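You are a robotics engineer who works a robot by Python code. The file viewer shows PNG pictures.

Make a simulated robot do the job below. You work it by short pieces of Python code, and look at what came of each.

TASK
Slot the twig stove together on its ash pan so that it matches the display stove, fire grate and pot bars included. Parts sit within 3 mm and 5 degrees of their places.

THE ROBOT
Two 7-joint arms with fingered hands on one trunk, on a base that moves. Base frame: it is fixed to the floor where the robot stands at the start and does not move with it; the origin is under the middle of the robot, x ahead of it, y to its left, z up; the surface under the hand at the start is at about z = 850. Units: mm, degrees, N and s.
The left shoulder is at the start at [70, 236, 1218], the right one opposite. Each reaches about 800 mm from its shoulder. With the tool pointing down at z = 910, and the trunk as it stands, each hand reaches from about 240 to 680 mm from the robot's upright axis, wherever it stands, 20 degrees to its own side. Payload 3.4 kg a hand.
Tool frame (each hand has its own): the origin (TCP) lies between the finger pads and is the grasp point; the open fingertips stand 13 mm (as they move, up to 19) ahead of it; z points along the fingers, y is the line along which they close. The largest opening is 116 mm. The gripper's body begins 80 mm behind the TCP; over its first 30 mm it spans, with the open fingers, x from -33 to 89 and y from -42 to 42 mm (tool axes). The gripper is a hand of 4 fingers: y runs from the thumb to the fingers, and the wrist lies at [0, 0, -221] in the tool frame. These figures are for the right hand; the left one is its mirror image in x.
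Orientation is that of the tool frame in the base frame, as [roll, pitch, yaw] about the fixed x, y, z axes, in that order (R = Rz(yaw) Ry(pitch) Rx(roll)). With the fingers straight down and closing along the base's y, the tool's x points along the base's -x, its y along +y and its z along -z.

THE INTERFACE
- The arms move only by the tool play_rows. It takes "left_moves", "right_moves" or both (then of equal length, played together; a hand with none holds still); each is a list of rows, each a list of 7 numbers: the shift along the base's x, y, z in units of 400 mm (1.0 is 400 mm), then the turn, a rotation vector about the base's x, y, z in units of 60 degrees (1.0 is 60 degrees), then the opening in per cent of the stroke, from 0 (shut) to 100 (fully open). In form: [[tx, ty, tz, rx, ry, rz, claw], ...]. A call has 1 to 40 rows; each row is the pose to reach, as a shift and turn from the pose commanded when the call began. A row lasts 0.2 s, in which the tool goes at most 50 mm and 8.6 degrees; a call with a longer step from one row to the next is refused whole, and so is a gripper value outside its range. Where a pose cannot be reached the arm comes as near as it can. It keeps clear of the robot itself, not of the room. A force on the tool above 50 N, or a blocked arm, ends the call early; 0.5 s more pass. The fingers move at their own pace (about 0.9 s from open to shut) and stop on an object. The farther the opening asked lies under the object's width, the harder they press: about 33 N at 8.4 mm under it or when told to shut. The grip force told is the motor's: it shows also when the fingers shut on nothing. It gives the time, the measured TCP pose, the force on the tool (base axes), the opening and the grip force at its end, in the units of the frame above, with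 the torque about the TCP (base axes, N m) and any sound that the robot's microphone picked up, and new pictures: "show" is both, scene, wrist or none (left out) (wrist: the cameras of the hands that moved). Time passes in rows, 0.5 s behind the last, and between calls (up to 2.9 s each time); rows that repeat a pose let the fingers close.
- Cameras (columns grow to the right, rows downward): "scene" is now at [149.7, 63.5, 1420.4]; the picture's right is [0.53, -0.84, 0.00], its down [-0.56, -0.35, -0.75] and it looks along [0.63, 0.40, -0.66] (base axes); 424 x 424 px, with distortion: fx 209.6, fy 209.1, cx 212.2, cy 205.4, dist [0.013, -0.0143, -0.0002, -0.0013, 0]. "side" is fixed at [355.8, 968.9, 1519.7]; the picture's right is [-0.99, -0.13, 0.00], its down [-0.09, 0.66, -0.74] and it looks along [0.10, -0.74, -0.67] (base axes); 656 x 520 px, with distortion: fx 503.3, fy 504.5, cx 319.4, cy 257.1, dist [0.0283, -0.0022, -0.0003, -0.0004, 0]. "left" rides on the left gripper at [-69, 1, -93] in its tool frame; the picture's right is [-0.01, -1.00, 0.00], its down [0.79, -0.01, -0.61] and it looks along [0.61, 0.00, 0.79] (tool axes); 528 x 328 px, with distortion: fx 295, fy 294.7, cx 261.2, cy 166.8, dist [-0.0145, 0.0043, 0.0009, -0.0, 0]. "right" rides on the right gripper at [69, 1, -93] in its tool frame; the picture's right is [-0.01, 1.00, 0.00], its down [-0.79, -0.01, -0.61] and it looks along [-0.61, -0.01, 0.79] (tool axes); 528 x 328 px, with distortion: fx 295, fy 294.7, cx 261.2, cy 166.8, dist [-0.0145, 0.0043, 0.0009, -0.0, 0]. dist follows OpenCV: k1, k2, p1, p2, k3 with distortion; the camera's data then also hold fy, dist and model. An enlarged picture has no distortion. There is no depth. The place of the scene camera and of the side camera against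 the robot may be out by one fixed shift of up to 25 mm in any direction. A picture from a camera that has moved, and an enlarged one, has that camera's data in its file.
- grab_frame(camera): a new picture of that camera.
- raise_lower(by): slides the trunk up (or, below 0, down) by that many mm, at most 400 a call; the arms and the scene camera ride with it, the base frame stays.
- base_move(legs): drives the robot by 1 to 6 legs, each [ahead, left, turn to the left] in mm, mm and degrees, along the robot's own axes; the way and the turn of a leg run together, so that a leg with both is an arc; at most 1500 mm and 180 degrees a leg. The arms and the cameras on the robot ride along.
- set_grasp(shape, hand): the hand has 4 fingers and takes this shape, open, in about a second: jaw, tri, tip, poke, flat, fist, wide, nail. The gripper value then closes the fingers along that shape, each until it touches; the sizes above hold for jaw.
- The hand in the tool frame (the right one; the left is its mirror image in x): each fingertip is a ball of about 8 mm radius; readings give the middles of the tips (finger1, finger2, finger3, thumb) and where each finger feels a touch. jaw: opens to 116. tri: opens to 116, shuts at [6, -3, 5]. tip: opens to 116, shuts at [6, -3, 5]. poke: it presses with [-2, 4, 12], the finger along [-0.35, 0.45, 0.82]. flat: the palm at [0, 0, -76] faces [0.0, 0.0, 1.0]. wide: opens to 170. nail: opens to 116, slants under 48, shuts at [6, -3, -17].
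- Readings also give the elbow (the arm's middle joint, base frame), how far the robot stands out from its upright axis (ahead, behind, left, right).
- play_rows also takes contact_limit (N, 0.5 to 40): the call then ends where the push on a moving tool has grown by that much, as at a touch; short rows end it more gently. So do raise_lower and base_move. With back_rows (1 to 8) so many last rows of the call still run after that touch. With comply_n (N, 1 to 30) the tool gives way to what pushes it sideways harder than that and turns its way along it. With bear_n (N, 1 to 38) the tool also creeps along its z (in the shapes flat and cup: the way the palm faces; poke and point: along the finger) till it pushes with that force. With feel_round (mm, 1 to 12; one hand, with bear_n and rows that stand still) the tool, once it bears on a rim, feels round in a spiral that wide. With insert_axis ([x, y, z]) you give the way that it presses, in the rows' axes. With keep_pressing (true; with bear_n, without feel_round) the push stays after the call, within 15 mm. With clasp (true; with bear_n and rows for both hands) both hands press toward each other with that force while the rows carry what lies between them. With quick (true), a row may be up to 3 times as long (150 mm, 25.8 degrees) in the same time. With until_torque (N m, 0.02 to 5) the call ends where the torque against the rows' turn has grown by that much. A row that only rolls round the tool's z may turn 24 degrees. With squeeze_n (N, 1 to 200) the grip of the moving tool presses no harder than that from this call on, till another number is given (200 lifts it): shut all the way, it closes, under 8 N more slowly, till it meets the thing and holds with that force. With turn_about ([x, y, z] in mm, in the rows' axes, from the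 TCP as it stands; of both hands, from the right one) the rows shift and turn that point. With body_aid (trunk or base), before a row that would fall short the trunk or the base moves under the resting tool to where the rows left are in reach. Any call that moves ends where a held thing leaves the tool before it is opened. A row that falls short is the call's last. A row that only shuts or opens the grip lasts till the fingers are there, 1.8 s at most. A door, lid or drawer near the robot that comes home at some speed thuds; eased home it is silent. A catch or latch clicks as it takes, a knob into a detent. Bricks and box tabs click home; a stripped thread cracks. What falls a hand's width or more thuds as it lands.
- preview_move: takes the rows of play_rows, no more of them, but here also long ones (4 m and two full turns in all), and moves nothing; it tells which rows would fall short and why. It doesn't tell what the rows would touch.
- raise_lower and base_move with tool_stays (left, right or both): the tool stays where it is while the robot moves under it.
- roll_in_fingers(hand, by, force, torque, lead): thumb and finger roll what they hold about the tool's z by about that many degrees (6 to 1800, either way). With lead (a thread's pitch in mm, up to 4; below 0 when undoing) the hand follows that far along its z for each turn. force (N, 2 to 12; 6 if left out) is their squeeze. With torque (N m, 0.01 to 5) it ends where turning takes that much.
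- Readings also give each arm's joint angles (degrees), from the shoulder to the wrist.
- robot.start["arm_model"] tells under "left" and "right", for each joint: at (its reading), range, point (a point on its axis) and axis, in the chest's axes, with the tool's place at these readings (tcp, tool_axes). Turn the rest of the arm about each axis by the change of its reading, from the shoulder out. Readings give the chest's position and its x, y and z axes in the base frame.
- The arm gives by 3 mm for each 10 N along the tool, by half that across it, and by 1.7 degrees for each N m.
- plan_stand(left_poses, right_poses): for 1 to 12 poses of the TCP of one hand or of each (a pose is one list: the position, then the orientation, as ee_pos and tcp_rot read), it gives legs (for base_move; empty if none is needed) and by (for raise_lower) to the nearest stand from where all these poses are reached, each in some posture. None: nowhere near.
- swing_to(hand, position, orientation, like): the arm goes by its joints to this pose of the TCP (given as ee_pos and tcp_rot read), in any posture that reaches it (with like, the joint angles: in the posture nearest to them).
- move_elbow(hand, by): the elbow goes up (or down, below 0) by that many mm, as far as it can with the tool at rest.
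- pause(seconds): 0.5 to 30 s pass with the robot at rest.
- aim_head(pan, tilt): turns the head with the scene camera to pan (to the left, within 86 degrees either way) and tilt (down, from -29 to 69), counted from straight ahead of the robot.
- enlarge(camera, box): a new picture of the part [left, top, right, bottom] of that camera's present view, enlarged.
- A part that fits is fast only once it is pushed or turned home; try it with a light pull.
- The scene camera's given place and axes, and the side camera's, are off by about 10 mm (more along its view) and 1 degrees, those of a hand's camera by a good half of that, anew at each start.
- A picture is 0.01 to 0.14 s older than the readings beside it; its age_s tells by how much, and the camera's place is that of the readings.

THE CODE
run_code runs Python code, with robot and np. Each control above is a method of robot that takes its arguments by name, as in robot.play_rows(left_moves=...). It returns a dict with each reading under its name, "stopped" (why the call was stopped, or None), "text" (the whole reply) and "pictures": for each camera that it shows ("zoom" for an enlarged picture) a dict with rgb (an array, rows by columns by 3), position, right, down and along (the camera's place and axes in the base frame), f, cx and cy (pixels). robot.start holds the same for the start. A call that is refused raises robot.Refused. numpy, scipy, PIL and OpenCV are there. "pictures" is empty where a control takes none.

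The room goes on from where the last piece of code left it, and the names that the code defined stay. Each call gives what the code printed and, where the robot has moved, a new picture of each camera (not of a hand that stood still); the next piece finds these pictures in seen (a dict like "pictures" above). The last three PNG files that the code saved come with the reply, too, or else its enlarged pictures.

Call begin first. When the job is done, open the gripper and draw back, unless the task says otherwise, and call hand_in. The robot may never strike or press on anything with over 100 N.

Request:
begin()

```text
The code runs in /workdir/runs/start0.
clock: 0.0
left_ee_pos: [319.0, 469.5, 1080.5]
left_tcp_rot: [-179.8, 0.0, -180.0]
left_wrist_force: [-0.7, 0.2, -0.4]
left_torque: [0.0, 0.02, -0.01]
left_opening: 115.7
left_grip_force: 0.1
left_shape: jaw
left_fingertips: [[-18.9, 65.7, 4.8], [19.5, 66.4, 4.9], [19.3, -66.1, 5.4], [-19.3, -65.9, 5.1]]
left_joint angles: [22.4, 132.5, -34.1, 118.4, -56.4, 69.1, -89.0]
left_elbow: [25.8, 448.2, 1385.7]
right_ee_pos: [529.1, 18.7, 1185.3]
right_tcp_rot: [180.0, -0.1, 180.0]
right_wrist_force: [-0.4, 0.1, 1.0]
right_torque: [-0.02, 0.04, 0.03]
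right_opening: 115.7
right_grip_force: 0.0
right_shape: jaw
right_fingertips: [[18.4, 65.8, 5.0], [-18.8, 66.3, 4.8], [-18.9, -65.8, 5.5], [18.8, -65.9, 4.7]]
right_joint angles: [120.3, -3.9, -108.8, 47.1, -54.2, 96.5, 137.9]
right_elbow: [309.5, -189.8, 1347.5]
trunk travel left (down, up): [-725.0, 215.0]
robot x, y, heading: [-0.9, 1.6, 0.1]
stands out: [580.0, 263.0, 545.0, 291.0]
chest position: [2.6, 1.4, 1227.7]
chest axes: [[1.0, 0.0, -0.0022], [0.0, 1.0, -0.0017], [0.0022, 0.0017, 1.0]]
head pan, tilt: [32.3, 41.2]
at 0 s; pictures: scene, right, left, side
```

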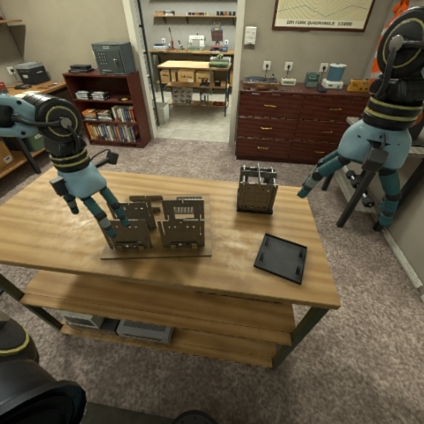

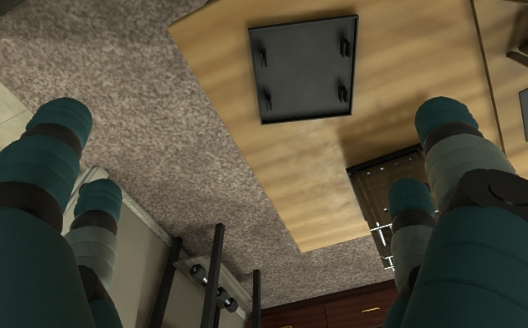

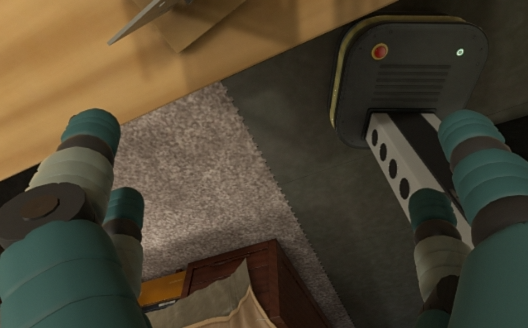

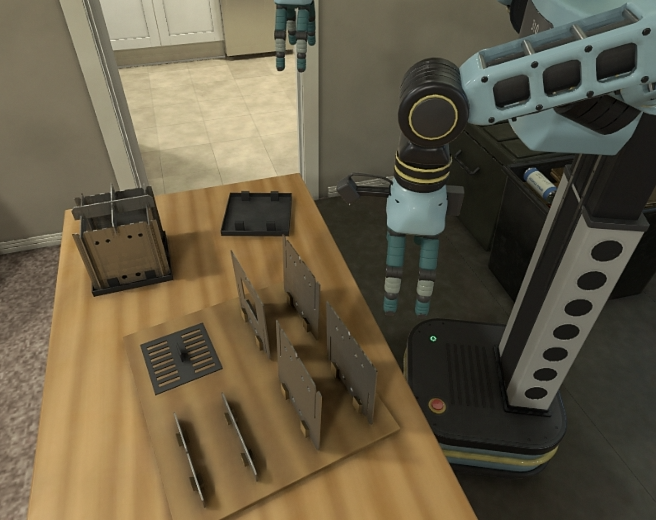

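```python
import cv2, time, json
from PIL import Image
print(robot.start.keys())
print({k:(v if k!='rgb' else v.shape) for k,v in robot.start['pictures']['scene'].items()})
print(robot.start['arm_model'])
def save(p,name):
    Image.fromarray(np.asarray(p['rgb']).astype(np.uint8)).save(name)
r=robot.enlarge(camera='side',box=[50,165,200,315]); save(r['pictures']['zoom'],'a.png')
print({k:(v if k!='rgb' else v.shape) for k,v in r['pictures']['zoom'].items()})
r=robot.enlarge(camera='scene',box=[95,175,225,275]); save(r['pictures']['zoom'],'b.png')
r=robot.enlarge(camera='scene',box=[220,150,300,230]); save(r['pictures']['zoom'],'c.png')
```

```text
dict_keys(['stopped', 'text', 'clock', 'left_ee_pos', 'left_tcp_rot', 'left_wrist_force', 'left_torque', 'left_opening', 'left_grip_force', 'left_shape', 'left_fingertips', 'left_joint angles', 'left_elbow', 'right_ee_pos', 'right_tcp_rot', 'right_wrist_force', 'right_torque', 'right_opening', 'right_grip_force', 'right_shape', 'right_fingertips', 'right_joint angles', 'right_elbow', 'trunk travel left (down, up)', 'robot x, y, heading', 'stands out', 'chest position', 'chest axes', 'head pan, tilt', 'pictures', 'arm_model'])
{'position': array([ 149.7,   63.5, 1420.4]), 'right': array([ 5.349e-01, -8.449e-01,  3.000e-04]), 'down': array([-0.5587, -0.354 , -0.75  ]), 'along': array([ 0.6338,  0.4011, -0.6614]), 'f': 209.6, 'cx': 212.2, 'cy': 205.4, 'fy': 209.1, 'dist': array([ 0.013 , -0.0143, -0.0002, -0.0013,  0.    ]), 'model': 'radial', 'age_s': 0.074, 'rgb': (424, 424, 3)}
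{'left': {'at': [22.37, 132.53, -34.11, 118.38, -56.35, 69.05, -88.99], 'range': [[-66.0, 170.0], [-23.0, 147.0], [-147.0, 147.0], [2.0, 144.0], [-164.0, 164.0], [-115.0, 115.0], [-172.0, 172.0]], 'point': [[67.3, 167.1, -8.5], [67.3, 234.0, -8.4], [46.1, 294.4, 43.0], [23.1, 446.2, 161.0], [119.9, 468.3, 141.5], [312.9, 465.0, 68.4], [313.1, 465.1, 13.4]], 'axis': [[0.0, -1.0, -0.0017], [0.9239, -0.0006, 0.3826], [0.2587, -0.7358, -0.6258], [-0.2847, 0.561, -0.7773], [-0.9351, 0.016, 0.3541], [0.018, 0.9998, 0.0022], [-0.0037, -0.0021, 1.0]], 'slides': [False, False, False, False, False, False, False], 'tcp': [313.7, 465.5, -153.0], 'tool_axes': [[-1.0, 0.0004, -0.0037], [0.0004, 1.0, 0.0021], [0.0037, 0.0021, -1.0]]}, 'right': {'at': [120.32, -3.86, -108.83, 47.11, -54.2, 96.53, 137.95], 'range': [[-66.0, 170.0], [-23.0, 147.0], [-147.0, 147.0], [2.0, 144.0], [-164.0, 164.0], [-115.0, 115.0], [-172.0, 172.0]], 'point': [[67.3, -171.3, -9.1], [67.3, -238.2, -9.2], [137.9, -232.7, 32.3], [305.7, -192.9, 120.3], [386.2, -138.3, 148.4], [523.5, 13.9, 172.7], [523.6, 14.1, 117.7]], 'axis': [[0.0, -1.0, -0.0017], [0.5068, 0.0015, -0.8621], [0.8601, 0.0665, 0.5057], [-0.4984, 0.3207, 0.8055], [0.665, 0.7375, 0.1178], [-0.7427, 0.6696, 0.0], [0.0028, 0.0031, -1.0]], 'slides': [False, False, False, False, False, False, False], 'tcp': [524.1, 14.6, -48.7], 'tool_axes': [[-1.0, -0.0002, -0.0028], [-0.0003, 1.0, 0.0031], [0.0028, 0.0031, -1.0]]}}
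{'position': array([ 355.8,  968.9, 1519.7]), 'right': array([-0.9915, -0.1304,  0.    ]), 'down': array([-0.0874,  0.6647, -0.742 ]), 'along': array([ 0.0967, -0.7357, -0.6704]), 'f': 1756.9, 'cx': 1001.9, 'cy': 319.5, 'age_s': 0.062, 'rgb': (521, 656, 3)}
at 0 s; pictures: a.png, b.png, c.png
```

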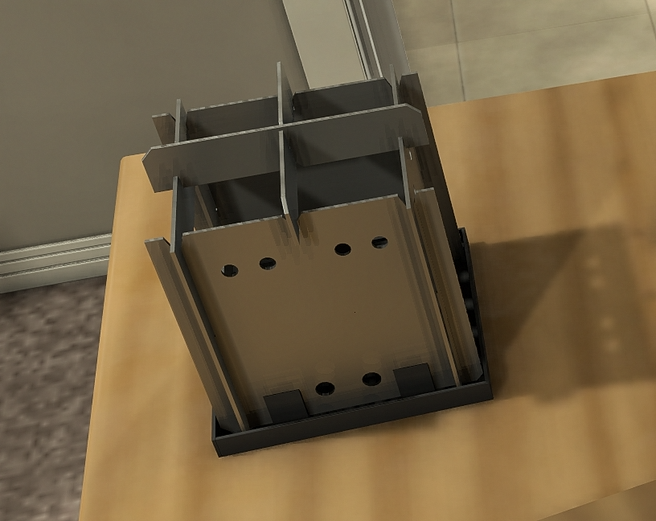

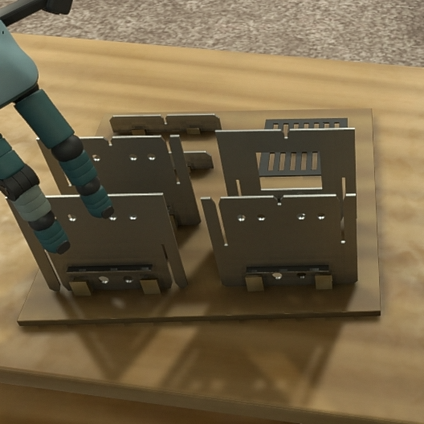

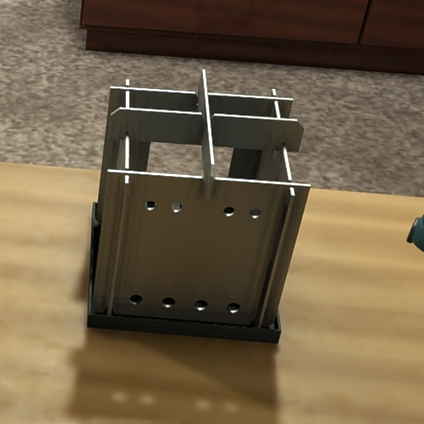

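```python
def zoom(cam,box,name):
    r=robot.enlarge(camera=cam,box=box); p=r['pictures']['zoom']; save(p,name); return p
z1=zoom('side',[220,225,400,455],'a.png')
z2=zoom('side',[130,310,280,515],'b.png')
z3=zoom('side',[205,170,315,255],'c.png')
```

```text
at 0 s; pictures: a.png, b.png, c.png
```

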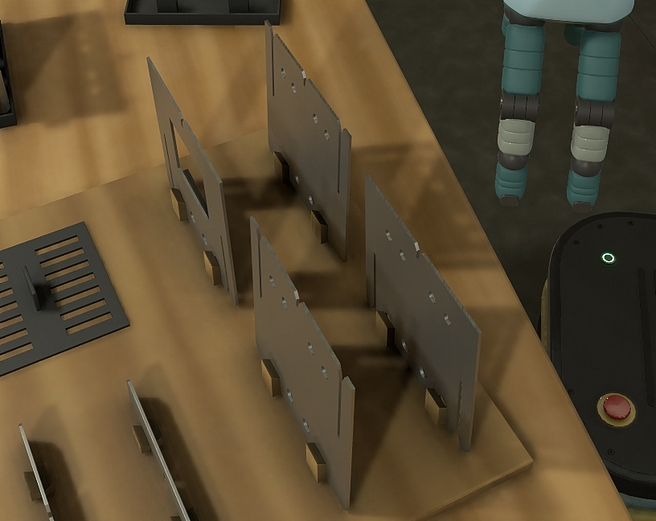

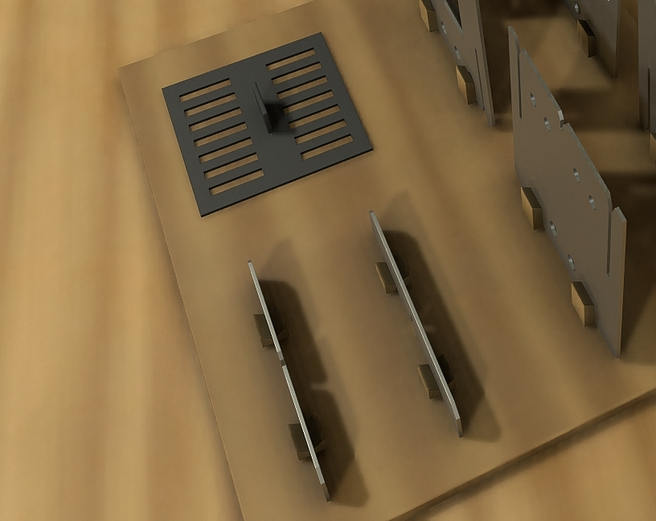

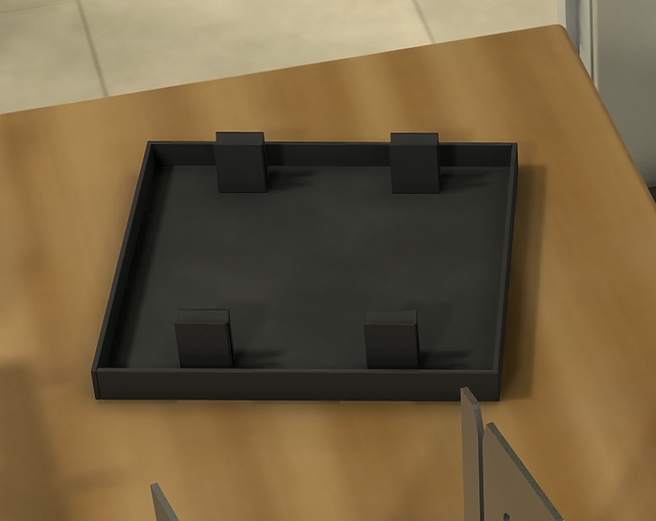

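```python
from scipy.spatial.transform import Rotation as Rot
from scipy.optimize import least_squares
np.set_printoptions(precision=2,suppress=True,linewidth=160)
def camR(p): return np.array([p['right'],p['down'],p['along']],float)
def Kd(p):
    K=np.array([[p['f'],0,p['cx']],[0,p.get('fy',p['f']),p['cy']],[0,0,1]],float)
    return K,np.array(p.get('dist',np.zeros(5)),float)
def ray(p,uv):
    K,d=Kd(p)
    n=cv2.undistortPoints(np.array([[uv]],float),K,d)[0,0]
    v=camR(p).T@np.array([n[0],n[1],1.]); return np.array(p['position'],float),v/np.linalg.norm(v)
def onz(p,uv,z):
    o,v=ray(p,uv); return o+v*(z-o[2])/v[2]
def proj(p,X):
    K,d=Kd(p); X=np.atleast_2d(X).astype(float)
    Xc=(X-p['position'])@camR(p).T
    uv,_=cv2.projectPoints(Xc,np.zeros(3),np.zeros(3),K,d); return uv[:,0]
def tri(obs):
    A=np.zeros((3,3));b=np.zeros(3);rs=[]
    for p,uv in obs:
        o,v=ray(p,uv);M=np.eye(3)-np.outer(v,v);A+=M;b+=M@o;rs.append((o,M))
    X=np.linalg.solve(A,b); return X,[round(float(np.linalg.norm(M@(X-o))),2) for o,M in rs]
S=robot.start['pictures']
for n,uv in dict(pan1=(265,234),pan2=(307,246),pan3=(301,284),pan4=(254,267),d1=(237,211),d2=(272,215),t1=(101,259),t2=(211,257),t3=(209,195),tab1=(340,308),tab2=(305,187)).items():
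    print(n,onz(S['scene'],uv,850))
for n,uv in dict(pan1=(221,236),pan2=(291,236),pan3=(293,196),pan4=(230,196),d1=(93,296),d2=(173,281),t1=(399,430),t2=(123,338),tab1=(300,174),tab2=(65,210)).items():
    print(n,onz(S['side'],uv,850))
for n,uv in dict(pan1=(248,28),pan2=(357,15),pan3=(352,115),pan4=(261,124),tab1=(168,27),tab2=(301,252)).items():
    print(n,onz(S['right'],uv,860))
```

```text
pan1 [666.54 167.9  850.  ]
pan2 [692.16  28.44 850.  ]
pan3 [543.28   9.3  850.  ]
pan4 [522.15 146.51 850.  ]
d1 [720.67 307.59 850.  ]
d2 [773.41 181.35 850.  ]
t1 [289.26 569.49 850.  ]
t2 [481.95 278.19 850.  ]
t3 [746.89 457.96 850.  ]
tab1 [530.03 -96.1  850.  ]
tab2 [1030.78  119.31  850.  ]
pan1 [663.65 195.95 850.  ]
pan2 [519.5 176.9 850. ]
pan3 [539.49  35.38 850.  ]
pan4 [682.3  54.4 850. ]
d1 [846.8 392.1 850. ]
d2 [716.7  336.25 850.  ]
t1 [290.95 585.23 850.  ]
t2 [752.8  477.33 850.  ]
tab1 [538.1  -57.16 850.  ]
tab2 [1025.87  154.37  850.  ]
pan1 [549.52   0.88 860.  ]
pan2 [535.19 141.3  860.  ]
pan3 [678.04 159.63 860.  ]
pan4 [692.71  16.42 860.  ]
tab1 [ 546.97 -103.99  860.  ]
tab2 [1024.38  104.2   860.  ]
at 0 s; pictures: none, as the robot has not moved
```

```python
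ST=dict(robot.start)
CLAW={'left':100.,'right':100.}
def upd(r):
    global ST
    for k,v in r.items():
        if k!='pictures': ST[k]=v
    return r
def pose(h): return np.array(ST[h+'_ee_pos'],float),Rot.from_euler('xyz',ST[h+'_tcp_rot'],degrees=True)
def Rdown(yaw): # tool down; yaw=0 -> tool y along base +y, tool x along base -x
    return Rot.from_euler('z',yaw,degrees=True)*Rot.from_euler('xyz',[180,0,180],degrees=True)
def eul(R): return [float(x) for x in R.as_euler('xyz',degrees=True)]
def mkrows(h,pos=None,R=None,claw=None,step=30,astep=6,hold=0,n=None):
    p0,R0=pose(h)
    d=np.zeros(3) if pos is None else np.array(pos,float)-p0
    rv=np.zeros(3) if R is None else (R*R0.inv()).as_rotvec(degrees=True)
    if n is None: n=int(max(1,np.ceil(np.linalg.norm(d)/step),np.ceil(np.linalg.norm(rv)/astep)))
    c=CLAW[h] if claw is None else claw
    rows=[[*map(float,d*(i/n)/400),*map(float,rv*(i/n)/60),float(c)] for i in range(1,n+1)]
    return rows+[rows[-1]]*hold
def status(h):
    print(h,'pos',ST[h+'_ee_pos'],'rot',ST[h+'_tcp_rot'],'F',ST[h+'_wrist_force'],'T',ST[h+'_torque'],'open',ST[h+'_opening'],'grip',ST[h+'_grip_force'],'stopped',ST.get('stopped'))
def move(h,pos=None,R=None,claw=None,step=30,astep=6,hold=1,quiet=False,**kw):
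    rows=mkrows(h,pos,R,claw,step,astep,hold)
    if claw is not None: CLAW[h]=float(claw)
    assert len(rows)<=40,len(rows)
    kw.setdefault('show','none')
    r=upd(robot.play_rows(**{h+'_moves':rows},**kw))
    if not quiet: status(h)
    return r
def rel(h,d=(0,0,0),rv=(0,0,0),claw=None,n=None,step=30,astep=6,hold=1,quiet=False,**kw):
    d=np.array(d,float);rv=np.array(rv,float)
    if n is None: n=int(max(1,np.ceil(np.linalg.norm(d)/step),np.ceil(np.linalg.norm(rv)/astep)))
    if claw is not None: CLAW[h]=float(claw)
    rows=[[*map(float,d*(i/n)/400),*map(float,rv*(i/n)/60),CLAW[h]] for i in range(1,n+1)]
    rows+= [rows[-1]]*hold
    kw.setdefault('show','none')
    r=upd(robot.play_rows(**{h+'_moves':rows},**kw))
    if not quiet: status(h)
    return r
def prev(h,pos=None,R=None):
    r=robot.preview_move(**{h+'_moves':mkrows(h,pos,R)}); print(r['text']); return r
r=upd(robot.raise_lower(by=80)); print(r['text'])
print(robot.plan_stand(left_poses=[[420,440,980,*eul(Rdown(-56))],[610,85,980,*eul(Rdown(7))],[610,85,1140,*eul(Rdown(7))],[670,470,880,*eul(Rdown(-56))]])['text'])
```

```text
clock: 1.6
left_ee_pos: [319.9, 469.4, 1160.6]
left_tcp_rot: [-179.7, -0.1, -180.0]
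left_wrist_force: [-0.3, 0.3, 0.4]
left_torque: [-0.03, 0.01, -0.01]
left_opening: 115.7
left_grip_force: 0.1
left_shape: jaw
left_fingertips: [[-18.9, 65.7, 4.8], [19.5, 66.4, 4.9], [19.3, -66.1, 5.4], [-19.3, -65.9, 5.1]]
left_joint angles: [22.1, 132.6, -33.9, 118.3, -56.1, 69.1, -89.1]
left_elbow: [25.8, 448.9, 1465.7]
right_ee_pos: [528.5, 18.6, 1265.7]
right_tcp_rot: [-179.9, -0.2, 180.0]
right_wrist_force: [0.1, -0.1, -0.1]
right_torque: [0.03, -0.01, -0.04]
right_opening: 115.7
right_grip_force: 0.1
right_shape: jaw
right_fingertips: [[18.4, 65.8, 5.0], [-18.8, 66.3, 4.8], [-18.9, -65.8, 5.5], [18.8, -65.9, 4.7]]
right_joint angles: [120.5, -3.9, -109.1, 47.1, -53.9, 96.5, 137.9]
right_elbow: [306.6, -193.0, 1426.3]
trunk travel left (down, up): [-805.0, 135.0]
robot x, y, heading: [-0.9, 1.6, 0.1]
stands out: [580.0, 263.0, 545.0, 291.0]
chest position: [4.0, 1.9, 1306.3]
chest axes: [[1.0, 0.0, -0.0024], [0.0, 1.0, -0.0017], [0.0024, 0.0017, 1.0]]
head pan, tilt: [32.3, 41.2]
legs: [[150.0, 75.0, 0.0], [0.0, 0.0, -30.0]]
by: 0.0
at 2 s; pictures: scene, right, left, side
```

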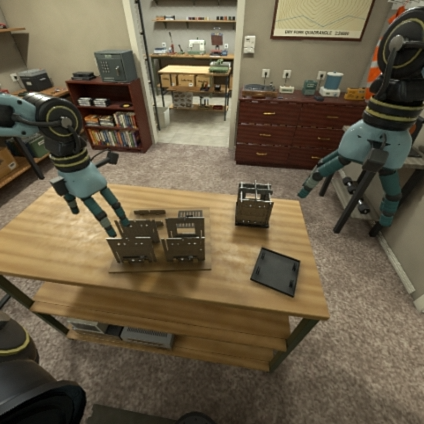

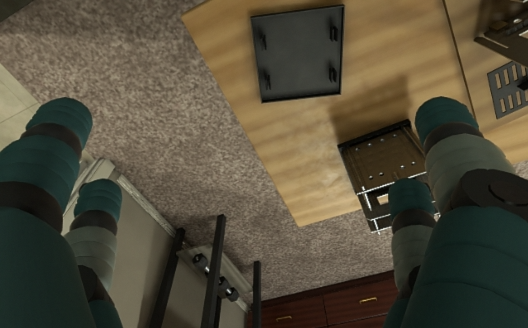

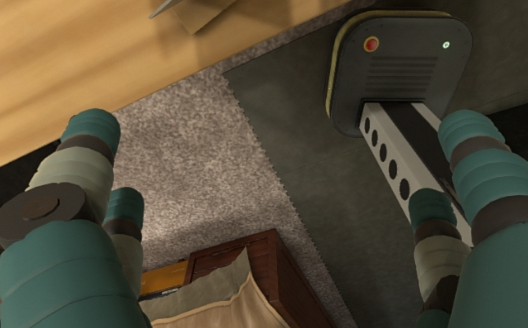

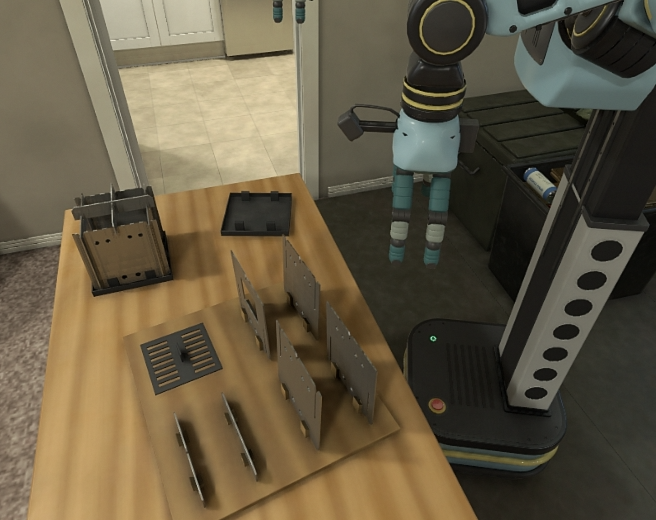

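```python
P=seen
X,e=tri([(P['left'],(371,44)),(P['side'],(437,405))]);print('estop',X,e)
X,e=tri([(P['left'],(446,45)),(P['side'],(433,339))]);print('led',X,e)
for uv in [(345,20),(400,10),(455,20),(328,60),(472,50)]: print(onz(P['left'],uv,X[2]))
X,e=tri([(P['scene'],(330,318)),(P['right'],(181,17))]);print('table corner',X,e)
X,e=tri([(P['scene'],(300,201)),(P['right'],(299,227))]);print('table corner far',X,e)
for uv in [(0,274),(150,294),(330,318)]: print(onz(P['scene'],uv,850))
for uv in [(300,174),(380,340),(477,519)]: print(onz(P['side'],uv,850))
X,e=tri([(P['scene'],(272,371)),(S['scene'],(271,367))]);print('shelf corner',X,e)
```

```text
estop [ 96.85  57.88 110.24] [5.34, 5.34]
led [  86.87 -252.53   57.83] [9.13, 9.13]
[162.08 153.38  57.83]
[198.07 -41.6   57.83]
[ 167.64 -256.86   57.83]
[ 14.5  195.33  57.83]
[  60.69 -368.29   57.83]
table corner [ 555.72 -110.64  819.59] [5.21, 5.21]
table corner far [1133.03  124.62  768.95] [1.06, 1.06]
[ 84.85 879.1  850.  ]
[309.25 396.49 850.  ]
[536.85 -97.71 850.  ]
[538.1  -57.16 850.  ]
[324.58 425.96 850.  ]
[192.85 692.49 850.  ]
shelf corner [431.98 -29.78 450.11] [9.49, 9.49]
at 2 s; pictures: none, as the robot has not moved
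```

```python
r=upd(robot.base_move(legs=[[0,0,23],[150,0,0]])); print(r['text'])
r=upd(robot.aim_head(pan=5,tilt=55)); 
```

```text
clock: 5.2
left_ee_pos: [244.4, 615.9, 1162.4]
left_tcp_rot: [-179.8, -0.2, -156.8]
left_wrist_force: [0.5, 0.2, -0.3]
left_torque: [-0.02, 0.02, 0.0]
left_opening: 115.7
left_grip_force: 0.2
left_shape: jaw
left_fingertips: [[-18.9, 65.7, 4.8], [19.5, 66.4, 4.9], [19.3, -66.1, 5.4], [-19.3, -65.9, 5.1]]
left_joint angles: [32.9, 139.8, -42.3, 124.6, -54.3, 68.7, -93.5]
left_elbow: [-47.0, 445.8, 1474.0]
right_ee_pos: [610.1, 284.1, 1262.2]
right_tcp_rot: [-179.2, -0.5, -156.2]
right_wrist_force: [1.0, -0.6, -0.2]
right_torque: [0.0, -0.06, 0.04]
right_opening: 115.7
right_grip_force: 0.1
right_shape: jaw
right_fingertips: [[18.4, 65.8, 5.0], [-18.8, 66.3, 4.8], [-18.9, -65.8, 5.5], [18.8, -65.9, 4.7]]
right_joint angles: [126.9, 2.8, -106.7, 64.4, -52.6, 94.1, 147.0]
right_elbow: [496.2, -30.6, 1458.1]
trunk travel left (down, up): [-804.0, 136.0]
robot x, y, heading: [139.0, 62.0, 23.2]
stands out: [575.0, 262.0, 546.0, 295.0]
chest position: [178.3, 79.7, 1301.5]
chest axes: [[0.9185, 0.394, -0.0341], [-0.3943, 0.919, -0.0019], [0.0306, 0.0152, 0.9994]]
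head pan, tilt: [32.3, 41.2]
at 7 s; pictures: scene, right, left, side
```

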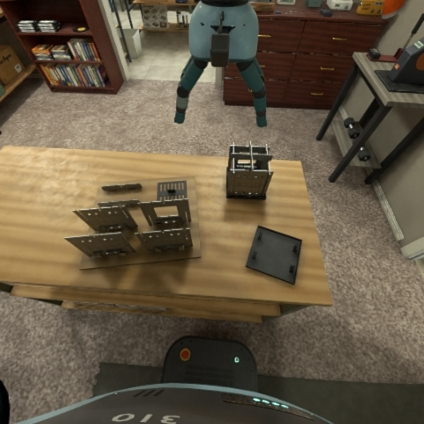

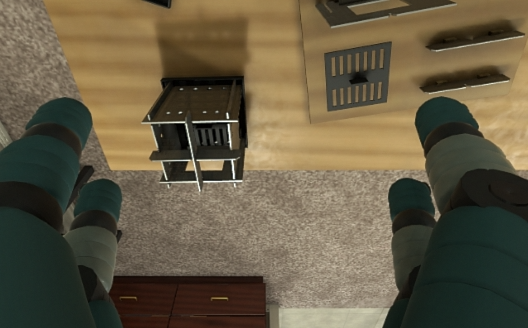

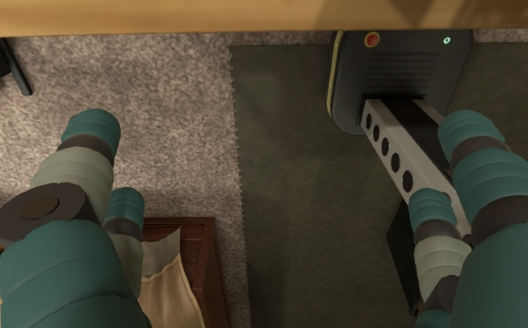

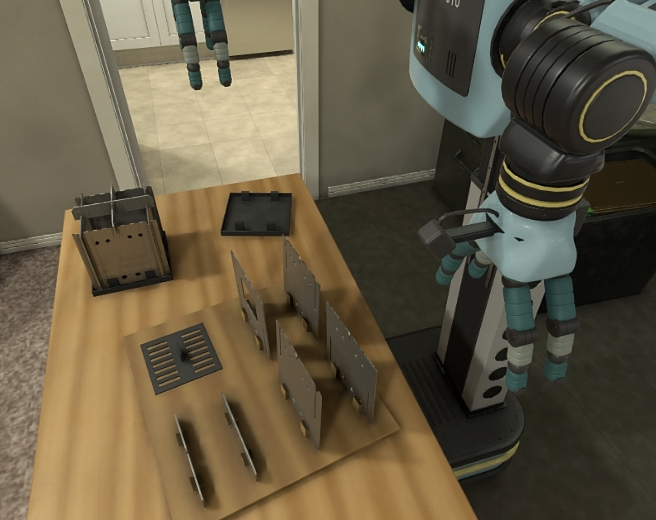

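```python
r=upd(robot.pause(seconds=2)); print(r['chest axes'],r['chest position'],r['robot x, y, heading']); status('left'); status('right')
z1=zoom('right',[125,65,275,200],'a.png')
z2=zoom('scene',[130,190,205,265],'b.png')
z3=zoom('scene',[60,190,140,270],'c.png')
```

```text
[[0.9185, 0.3939, -0.0356], [-0.3942, 0.919, -0.0016], [0.0321, 0.0155, 0.9994]] [180.1, 78.5, 1301.5] [139.1, 62.2, 23.2]
left pos [245.9, 616.1, 1160.5] rot [-179.9, -0.3, -156.7] F [-0.2, -0.8, -0.4] T [-0.02, 0.0, 0.0] open 115.7 grip 0.1 stopped None
right pos [611.9, 282.4, 1262.2] rot [-179.3, -0.2, -156.2] F [0.1, 0.4, 0.1] T [0.04, 0.02, 0.01] open 115.7 grip 0.0 stopped None
at 9 s; pictures: scene, side, a.png, b.png, c.png
```

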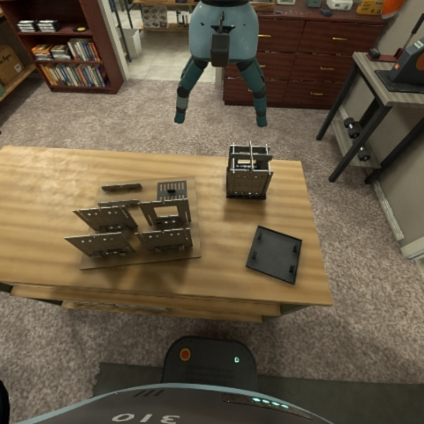

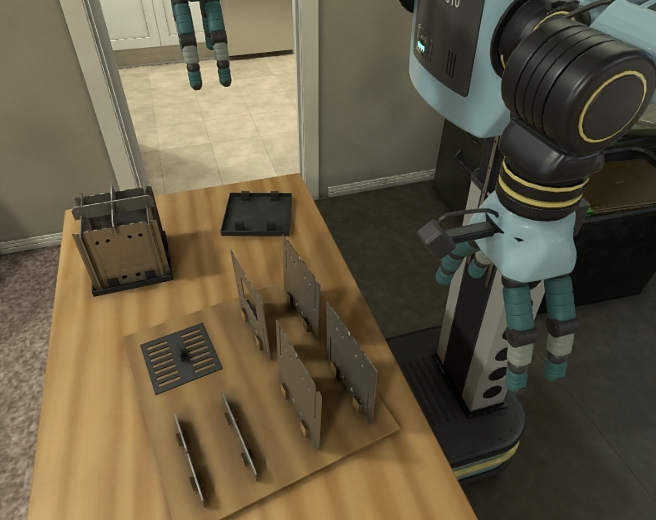

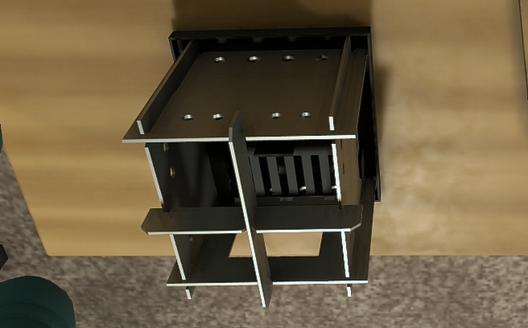

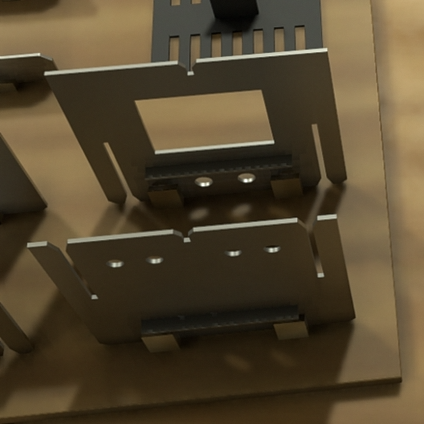

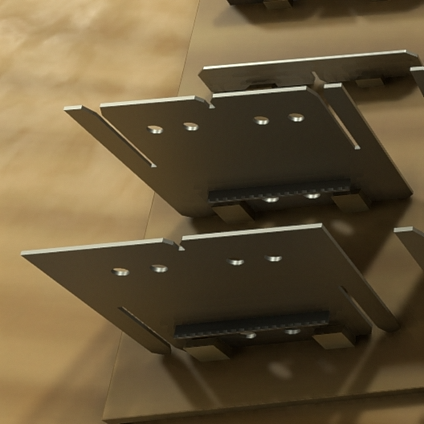

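```python
MOUNT={}
for h in ['left','right']:
    p=S[h]; R0=Rot.from_euler('xyz',robot.start[h+'_tcp_rot'],degrees=True); t0=np.array(robot.start[h+'_ee_pos'])
    MOUNT[h]=(R0.inv().apply(p['position']-t0), R0.inv()*Rot.from_matrix(camR(p).T))
    print(h,MOUNT[h][0],MOUNT[h][1].as_matrix().T.round(4).tolist())
def lookpose(h,cam,target,up):
    a=np.array(target,float)-cam;a/=np.linalg.norm(a)
    d=-np.array(up,float);d-=a*(d@a);d/=np.linalg.norm(d);rr=np.cross(d,a)
    Rc=Rot.from_matrix(np.array([rr,d,a]).T)
    Rt=Rc*MOUNT[h][1].inv(); return np.array(cam,float)-Rt.apply(MOUNT[h][0]),Rt
def dirv(a): return np.array([np.cos(np.radians(a)),np.sin(np.radians(a)),0.])
print(onz(z1,(123,140),988),onz(z1,(356,137),988),onz(z1,(166,283),988),onz(z1,(369,282),988))
pp,RR=lookpose('right',np.array([775,262,1230.]),[785,266,850],dirv(23))
print(pp,eul(RR))
prev('right',pp,RR);
```

```text
left [-67.2    0.08 -92.  ] [[-0.0074, -1.0, 0.0012], [0.7949, -0.0066, -0.6067], [0.6067, -0.0035, 0.7949]]
right [ 67.86   0.1  -92.18] [[-0.0102, 0.9999, -0.0007], [-0.7948, -0.0086, -0.6068], [-0.6067, -0.0056, 0.7949]]
[801.   177.94 988.  ] [744.74 301.23 988.  ] [899.32 223.15 988.  ] [843.28 347.71 988.  ]
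[ 780.05  263.5  1115.65] [179.52518290109217, -38.97657137798348, 23.780486612441425]
every row is in reach
right fingertips at the last pose, as now bent (base frame): [[822.0, 209.0, 1124.0], [795.0, 197.0, 1100.0], [743.0, 318.0, 1099.0], [770.0, 330.0, 1122.0]]
at 9 s; pictures: scene, side
```

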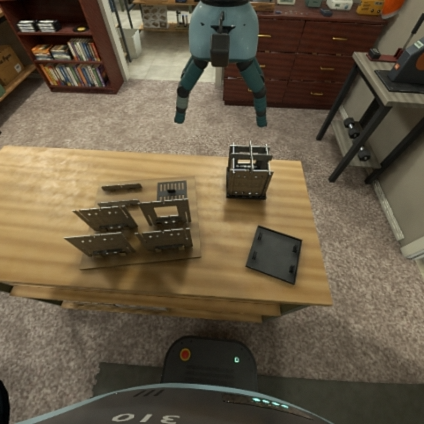

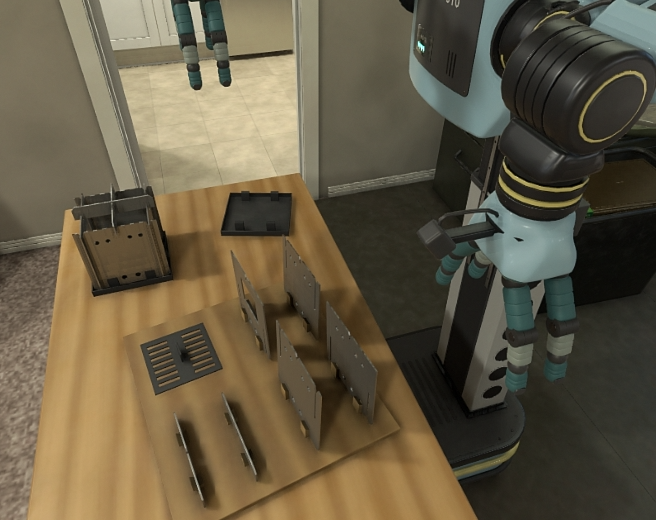

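```python
OBS=[]
def mountcheck(h,p):
    t0,R0=pose(h); print('mount',R0.inv().apply(p['position']-t0), ((R0.inv()*Rot.from_matrix(camR(p).T))*MOUNT[h][1].inv()).as_rotvec(degrees=True))
pp,RR=lookpose('right',np.array([805,275,1250.]),[822,262,850],dirv(23))
p0,R0=pose('right')
r=move('right',p0,Rdown(23-90)); print(ST['right_joint angles'])
```

```text
right pos [607.1, 287.4, 1264.4] rot [-179.6, -0.9, 156.2] F [-0.4, 0.3, -0.2] T [-0.02, -0.01, -0.03] open 115.7 grip 0.0 stopped None
[148.3, -12.4, -144.3, 64.7, -9.4, 81.5, 174.5]
at 11 s; pictures: scene, right, side
```

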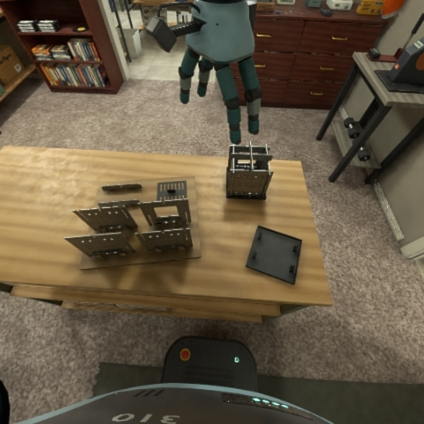

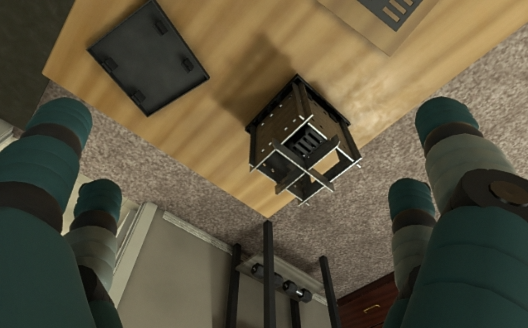

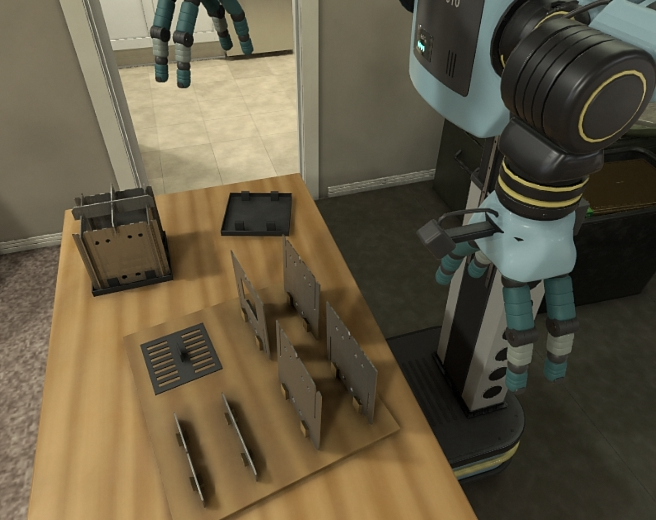

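```python
AM=robot.start['arm_model']
def fk(h,q,chest=None):
    m=AM[h]; R=np.eye(3); t=np.zeros(3); pts=[]
    for i in range(7):
        a=np.array(m['axis'][i]);a=a/np.linalg.norm(a);p=np.array(m['point'][i])
        pts.append(R@p+t)
        Ri=Rot.from_rotvec(a*np.radians(q[i]-m['at'][i])).as_matrix()
        t=t+R@(p-Ri@p); R=R@Ri
    pos=R@np.array(m['tcp'])+t; Rt=R@np.array(m['tool_axes']).T
    cp,ca=chest if chest else (np.array(ST['chest position']),np.array(ST['chest axes']).T)
    return cp+ca@pos,Rot.from_matrix(ca@Rt),np.array([cp+ca@p for p in pts])
for h in ['left','right']:
    a,b,_=fk(h,ST[h+'_joint angles']); print(a-pose(h)[0],(b*pose(h)[1].inv()).as_rotvec(degrees=True))
def ik(h,pos,R,q0=None,chest=None,w=0.02):
    rng=np.array(AM[h]['range']);q0=np.array(ST[h+'_joint angles'] if q0 is None else q0,float)
    q0=np.clip(q0,rng[:,0]+3,rng[:,1]-3)
    def f(q):
        a,b,_=fk(h,q,chest); return np.r_[a-pos,3*(b*R.inv()).as_rotvec(degrees=True),w*(q-q0)]
    s=least_squares(f,q0,bounds=(rng[:,0]+2,rng[:,1]-2)); return s.x,np.linalg.norm(s.fun[:6])
p0,R0=pose('right')
r=move('right',[600,200,1262],Rdown(23+45)); print(ST['right_joint angles'])
r=move('right',[600,200,1262],Rdown(23+135)); print(ST['right_joint angles'])
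prev('right',pp,RR);
```

```text
[-0.57 -3.96 -7.36] [ 0.09 -0.15  0.04]
[-1.67 -2.68 -7.28] [ 0.21 -0.01  0.26]
right pos [605.9, 193.5, 1259.3] rot [179.5, 0.6, -113.3] F [-0.3, -0.4, 0.0] T [0.02, -0.01, 0.02] open 115.7 grip 0.1 stopped None
[140.3, 21.2, -117.2, 91.7, -45.5, 84.3, 103.9]
right pos [598.9, 199.8, 1260.9] rot [179.6, 0.2, -21.7] F [-0.3, -0.7, -0.3] T [0.0, 0.03, -0.03] open 115.7 grip 0.2 stopped None
[129.2, 22.8, -102.8, 90.2, -55.7, 93.1, 19.2]
every row is in reach
right fingertips at the last pose, as now bent (base frame): [[856.0, 219.0, 1148.0], [829.0, 206.0, 1125.0], [776.0, 327.0, 1119.0], [803.0, 339.0, 1143.0]]
at 19 s; pictures: scene, right, side
```

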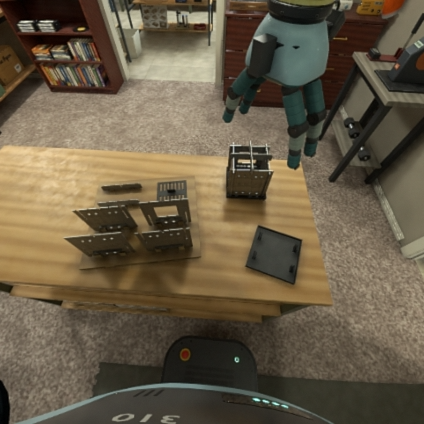

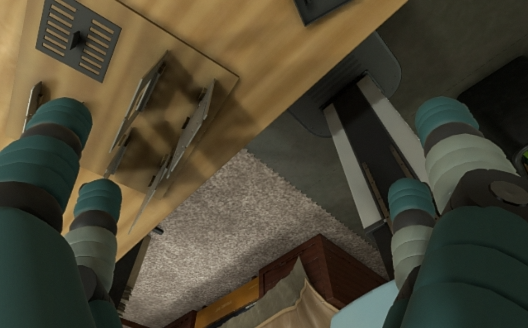

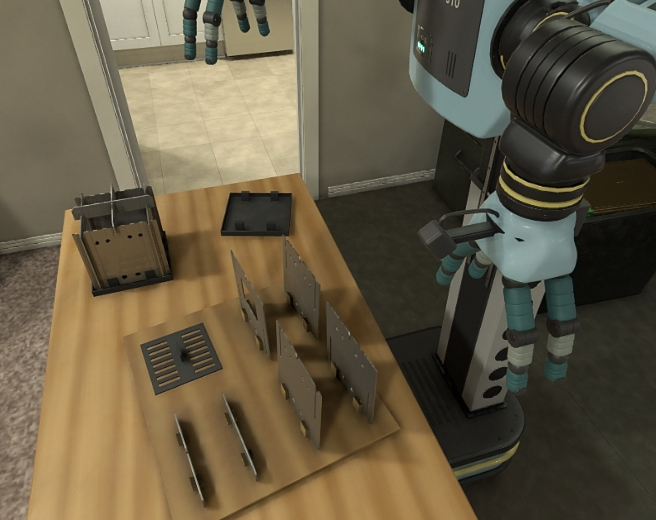

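```python
r=move('right',pp,RR,hold=3,show='wrist'); print(ST['right_joint angles'])
pD=r['pictures']['right']; mountcheck('right',pD)
uv=proj(pD,[822,262,950])[0]; print(uv)
zD=zoom('right',[uv[0]-130,uv[1]-110,uv[0]+130,uv[1]+110],'a.png')
```

```text
right pos [811.7, 272.0, 1136.9] rot [176.7, -38.4, 25.5] F [-0.3, 0.0, -0.1] T [-0.05, 0.0, 0.01] open 115.7 grip 0.0 stopped None
[113.8, 16.1, -119.3, 79.3, -102.9, 56.2, -20.0]
mount [ 68.87   1.84 -90.93] [ 0.22 -0.02 -0.12]
[266.31 164.38]
at 23 s; pictures: scene, right, side, a.png
```

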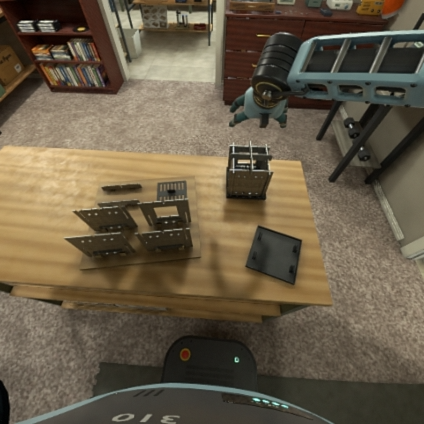

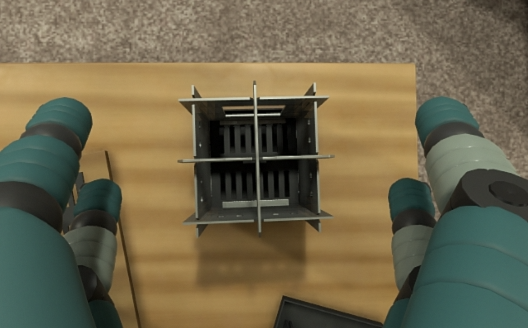

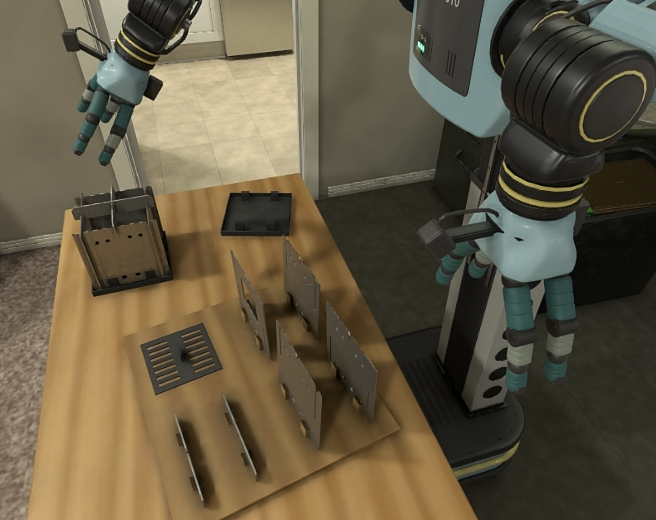

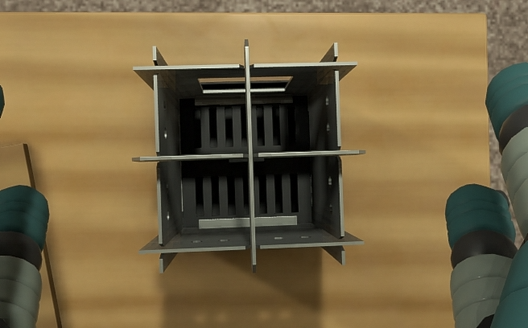

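```python
SZ={'left':(528,328),'right':(528,328),'scene':(424,424),'side':(656,520)}
def hires(cam,box,s=6,name=None,gamma=1.0):
    W,H=SZ[cam]; w,hh=W/s,H/s
    box=[max(0,box[0]),max(0,box[1]),min(W,box[2]),min(H,box[3])]
    nx=int(max(1,np.ceil((box[2]-box[0]-w)/(w*0.93))+1)); ny=int(max(1,np.ceil((box[3]-box[1]-hh)/(hh*0.93))+1))
    xs=np.linspace(box[0],box[2]-w,nx) if nx>1 else [np.clip((box[0]+box[2]-w)/2,0,W-w)]
    ys=np.linspace(box[1],box[3]-hh,ny) if ny>1 else [np.clip((box[1]+box[3]-hh)/2,0,H-hh)]
    tiles=[robot.enlarge(camera=cam,box=[float(x),float(y),float(x+w),float(y+hh)])['pictures']['zoom'] for y in ys for x in xs]
    f=tiles[0]['f']
    ext=np.array([[(0-t['cx'])/t['f'],(0-t['cy'])/t['f'],(t['rgb'].shape[1]-1-t['cx'])/t['f'],(t['rgb'].shape[0]-1-t['cy'])/t['f']] for t in tiles])
    x0,y0=ext[:,0].min(),ext[:,1].min();x1,y1=ext[:,2].max(),ext[:,3].max()
    cx,cy=-x0*f,-y0*f; OW,OH=int((x1-x0)*f)+1,int((y1-y0)*f)+1
    acc=np.zeros((OH,OW,3),np.float32);wt=np.zeros((OH,OW),np.float32)
    for t in tiles:
        k=f/t['f'];M=np.array([[k,0,cx-k*t['cx']],[0,k,cy-k*t['cy']]])
        im=np.asarray(t['rgb']).astype(np.float32);th,tw=im.shape[:2]
        m=np.minimum(np.minimum(np.arange(tw)+1,tw-np.arange(tw))[None,:],np.minimum(np.arange(th)+1,th-np.arange(th))[:,None]).clip(0,12).astype(np.float32)
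        mw=cv2.warpAffine(m,M,(OW,OH));acc+=cv2.warpAffine(im,M,(OW,OH),flags=cv2.INTER_CUBIC,borderMode=cv2.BORDER_REPLICATE)*mw[...,None];wt+=mw
    rgb=(acc/np.maximum(wt,1e-3)[...,None]).clip(0,255).astype(np.uint8)
    p={k:tiles[0][k] for k in ['position','right','down','along']};p.update(f=f,cx=cx,cy=cy,rgb=rgb,cam=cam)
    if name: show(p,name,gamma)
    return p
def show(p,name,gamma=1.0):
    im=np.asarray(p['rgb']).astype(np.float32)
    Image.fromarray((255*(im/255)**gamma).astype(np.uint8)).save(name)
t=time.time()
hD=hires('right',[170,75,345,245],6,'a.png',0.6); print(hD['rgb'].shape,hD['f'],hD['cx'],hD['cy'],time.time()-t, hD['position'],pD['position'])
hD2=hires('side',[60,175,180,300],6,'b.png',0.8)
```

```text
(1016, 1047, 3) 1757.0 546.0 549.4 10.78557562828064 [ 808.   274.  1250.9] [ 808.   274.  1250.9]
at 23 s; pictures: a.png, b.png
```

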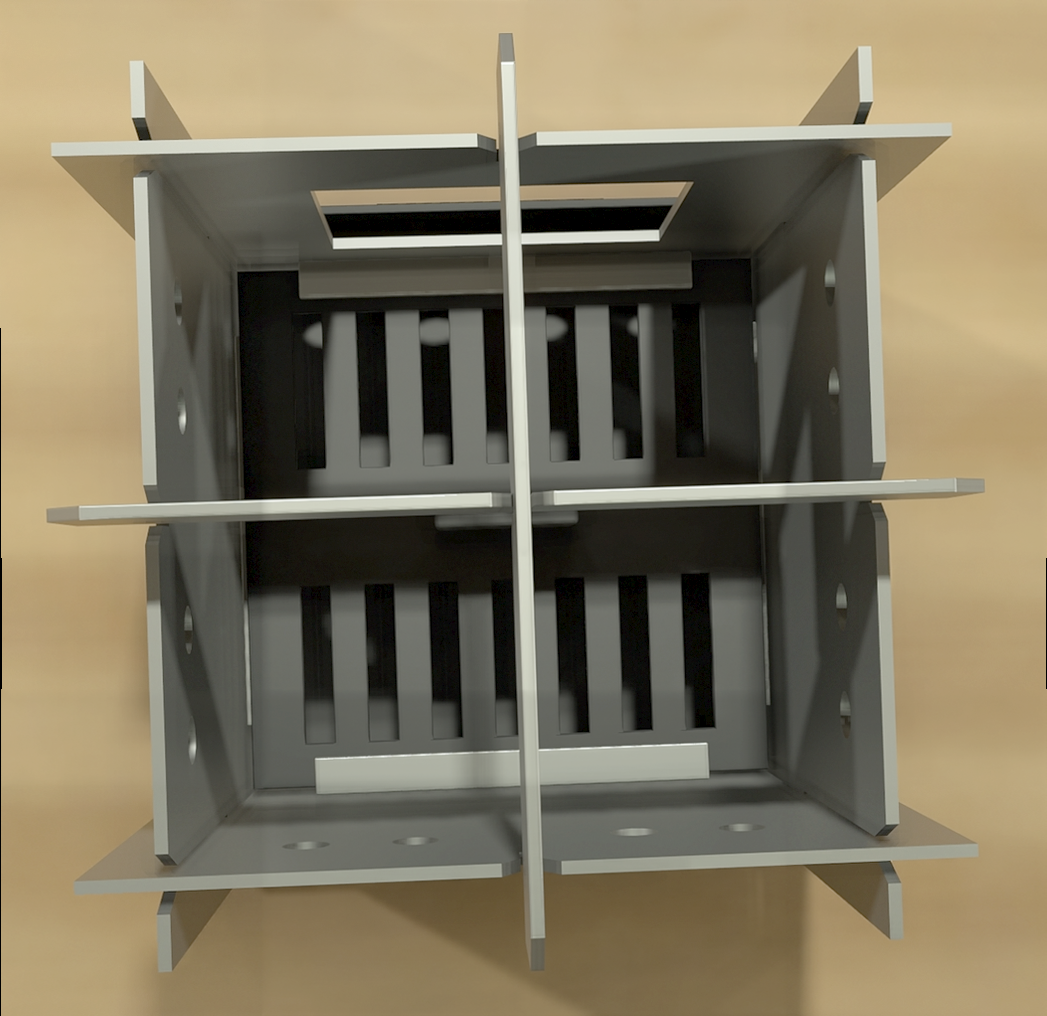

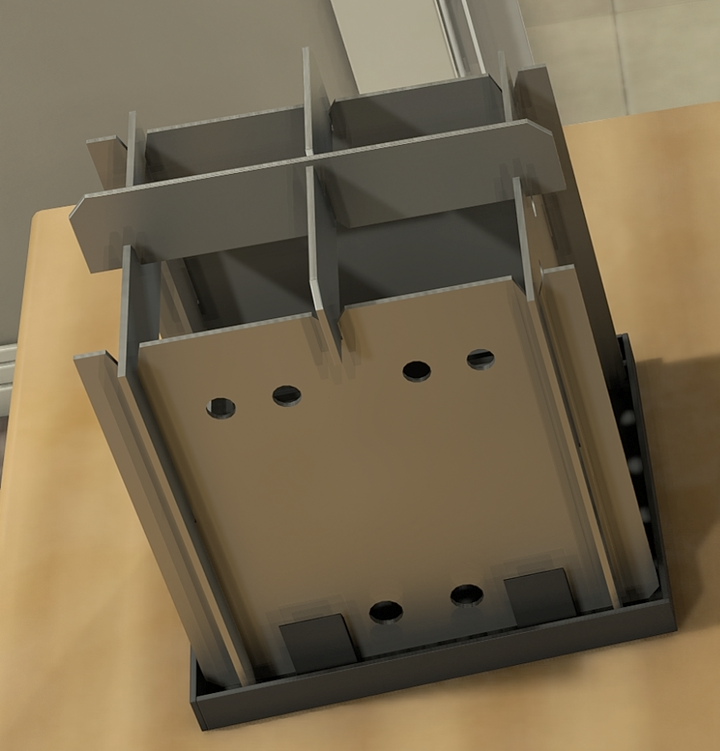

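```python
VIEWS=[]
def snap(h,tag=''):
    r=robot.grab_frame(camera=h); p=r['pictures'][h]
    v=dict(h=h,p=p,tag=tag,base=list(ST['robot x, y, heading']))
    if h in('left','right'):
        v['ee']=pose(h); v['q']=list(ST[h+'_joint angles']); mountcheck(h,p)
    VIEWS.append(v); return p
snap('right','display top'); VIEWS[-1]['hi']=hD
def goto_look(h,cam,target,up,tag='',**kw):
    pp,RR=lookpose(h,np.array(cam,float),target,up)
    t=robot.preview_move(**{h+'_moves':mkrows(h,pp,RR)})['text']
    if not t.startswith('every row is in reach'):
        print('NOT MOVED',pp,eul(RR),t); return None
    move(h,pp,RR,hold=3,**kw); print(ST[h+'_joint angles'])
    return snap(h,tag)
p=goto_look('right',[760,150,1250],[815,262,920],dirv(23),'display oblique')
uv=proj(p,[822,262,930])[0]
hD3=hires('right',[uv[0]-100,uv[1]-100,uv[0]+100,uv[1]+100],5,'a.png',0.6); VIEWS[-1]['hi']=hD3
p=goto_look('right',[612,84,1100],[612,84,850],dirv(7),'pan top')
uv=proj(p,[612,84,850])[0]
hP=hires('right',[uv[0]-105,uv[1]-105,uv[0]+105,uv[1]+105],5,'b.png',0.55); VIEWS[-1]['hi']=hP
```

```text
mount [ 68.87   1.84 -90.93] [ 0.22 -0.02 -0.12]
right pos [779.9, 187.5, 1142.8] rot [-158.3, -51.3, 6.3] F [0.2, 0.7, -0.3] T [0.03, -0.01, 0.0] open 115.7 grip 0.0 stopped None
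[118.6, 44.7, -124.6, 116.1, -139.9, 48.4, 14.6]
mount [ 69.33   2.54 -92.58] [ 0.12  0.01 -0.16]
right pos [617.1, 83.1, 986.7] rot [179.9, -37.8, 7.6] F [0.9, 0.7, -0.4] T [0.04, -0.04, 0.04] open 115.7 grip 0.0 stopped None
[102.8, 38.5, -132.2, 137.0, -145.2, 81.0, 38.4]
mount [ 68.18   1.59 -92.65] [ 0.03 -0.09 -0.1 ]
at 28 s; pictures: scene, right, side, a.png, b.png
```

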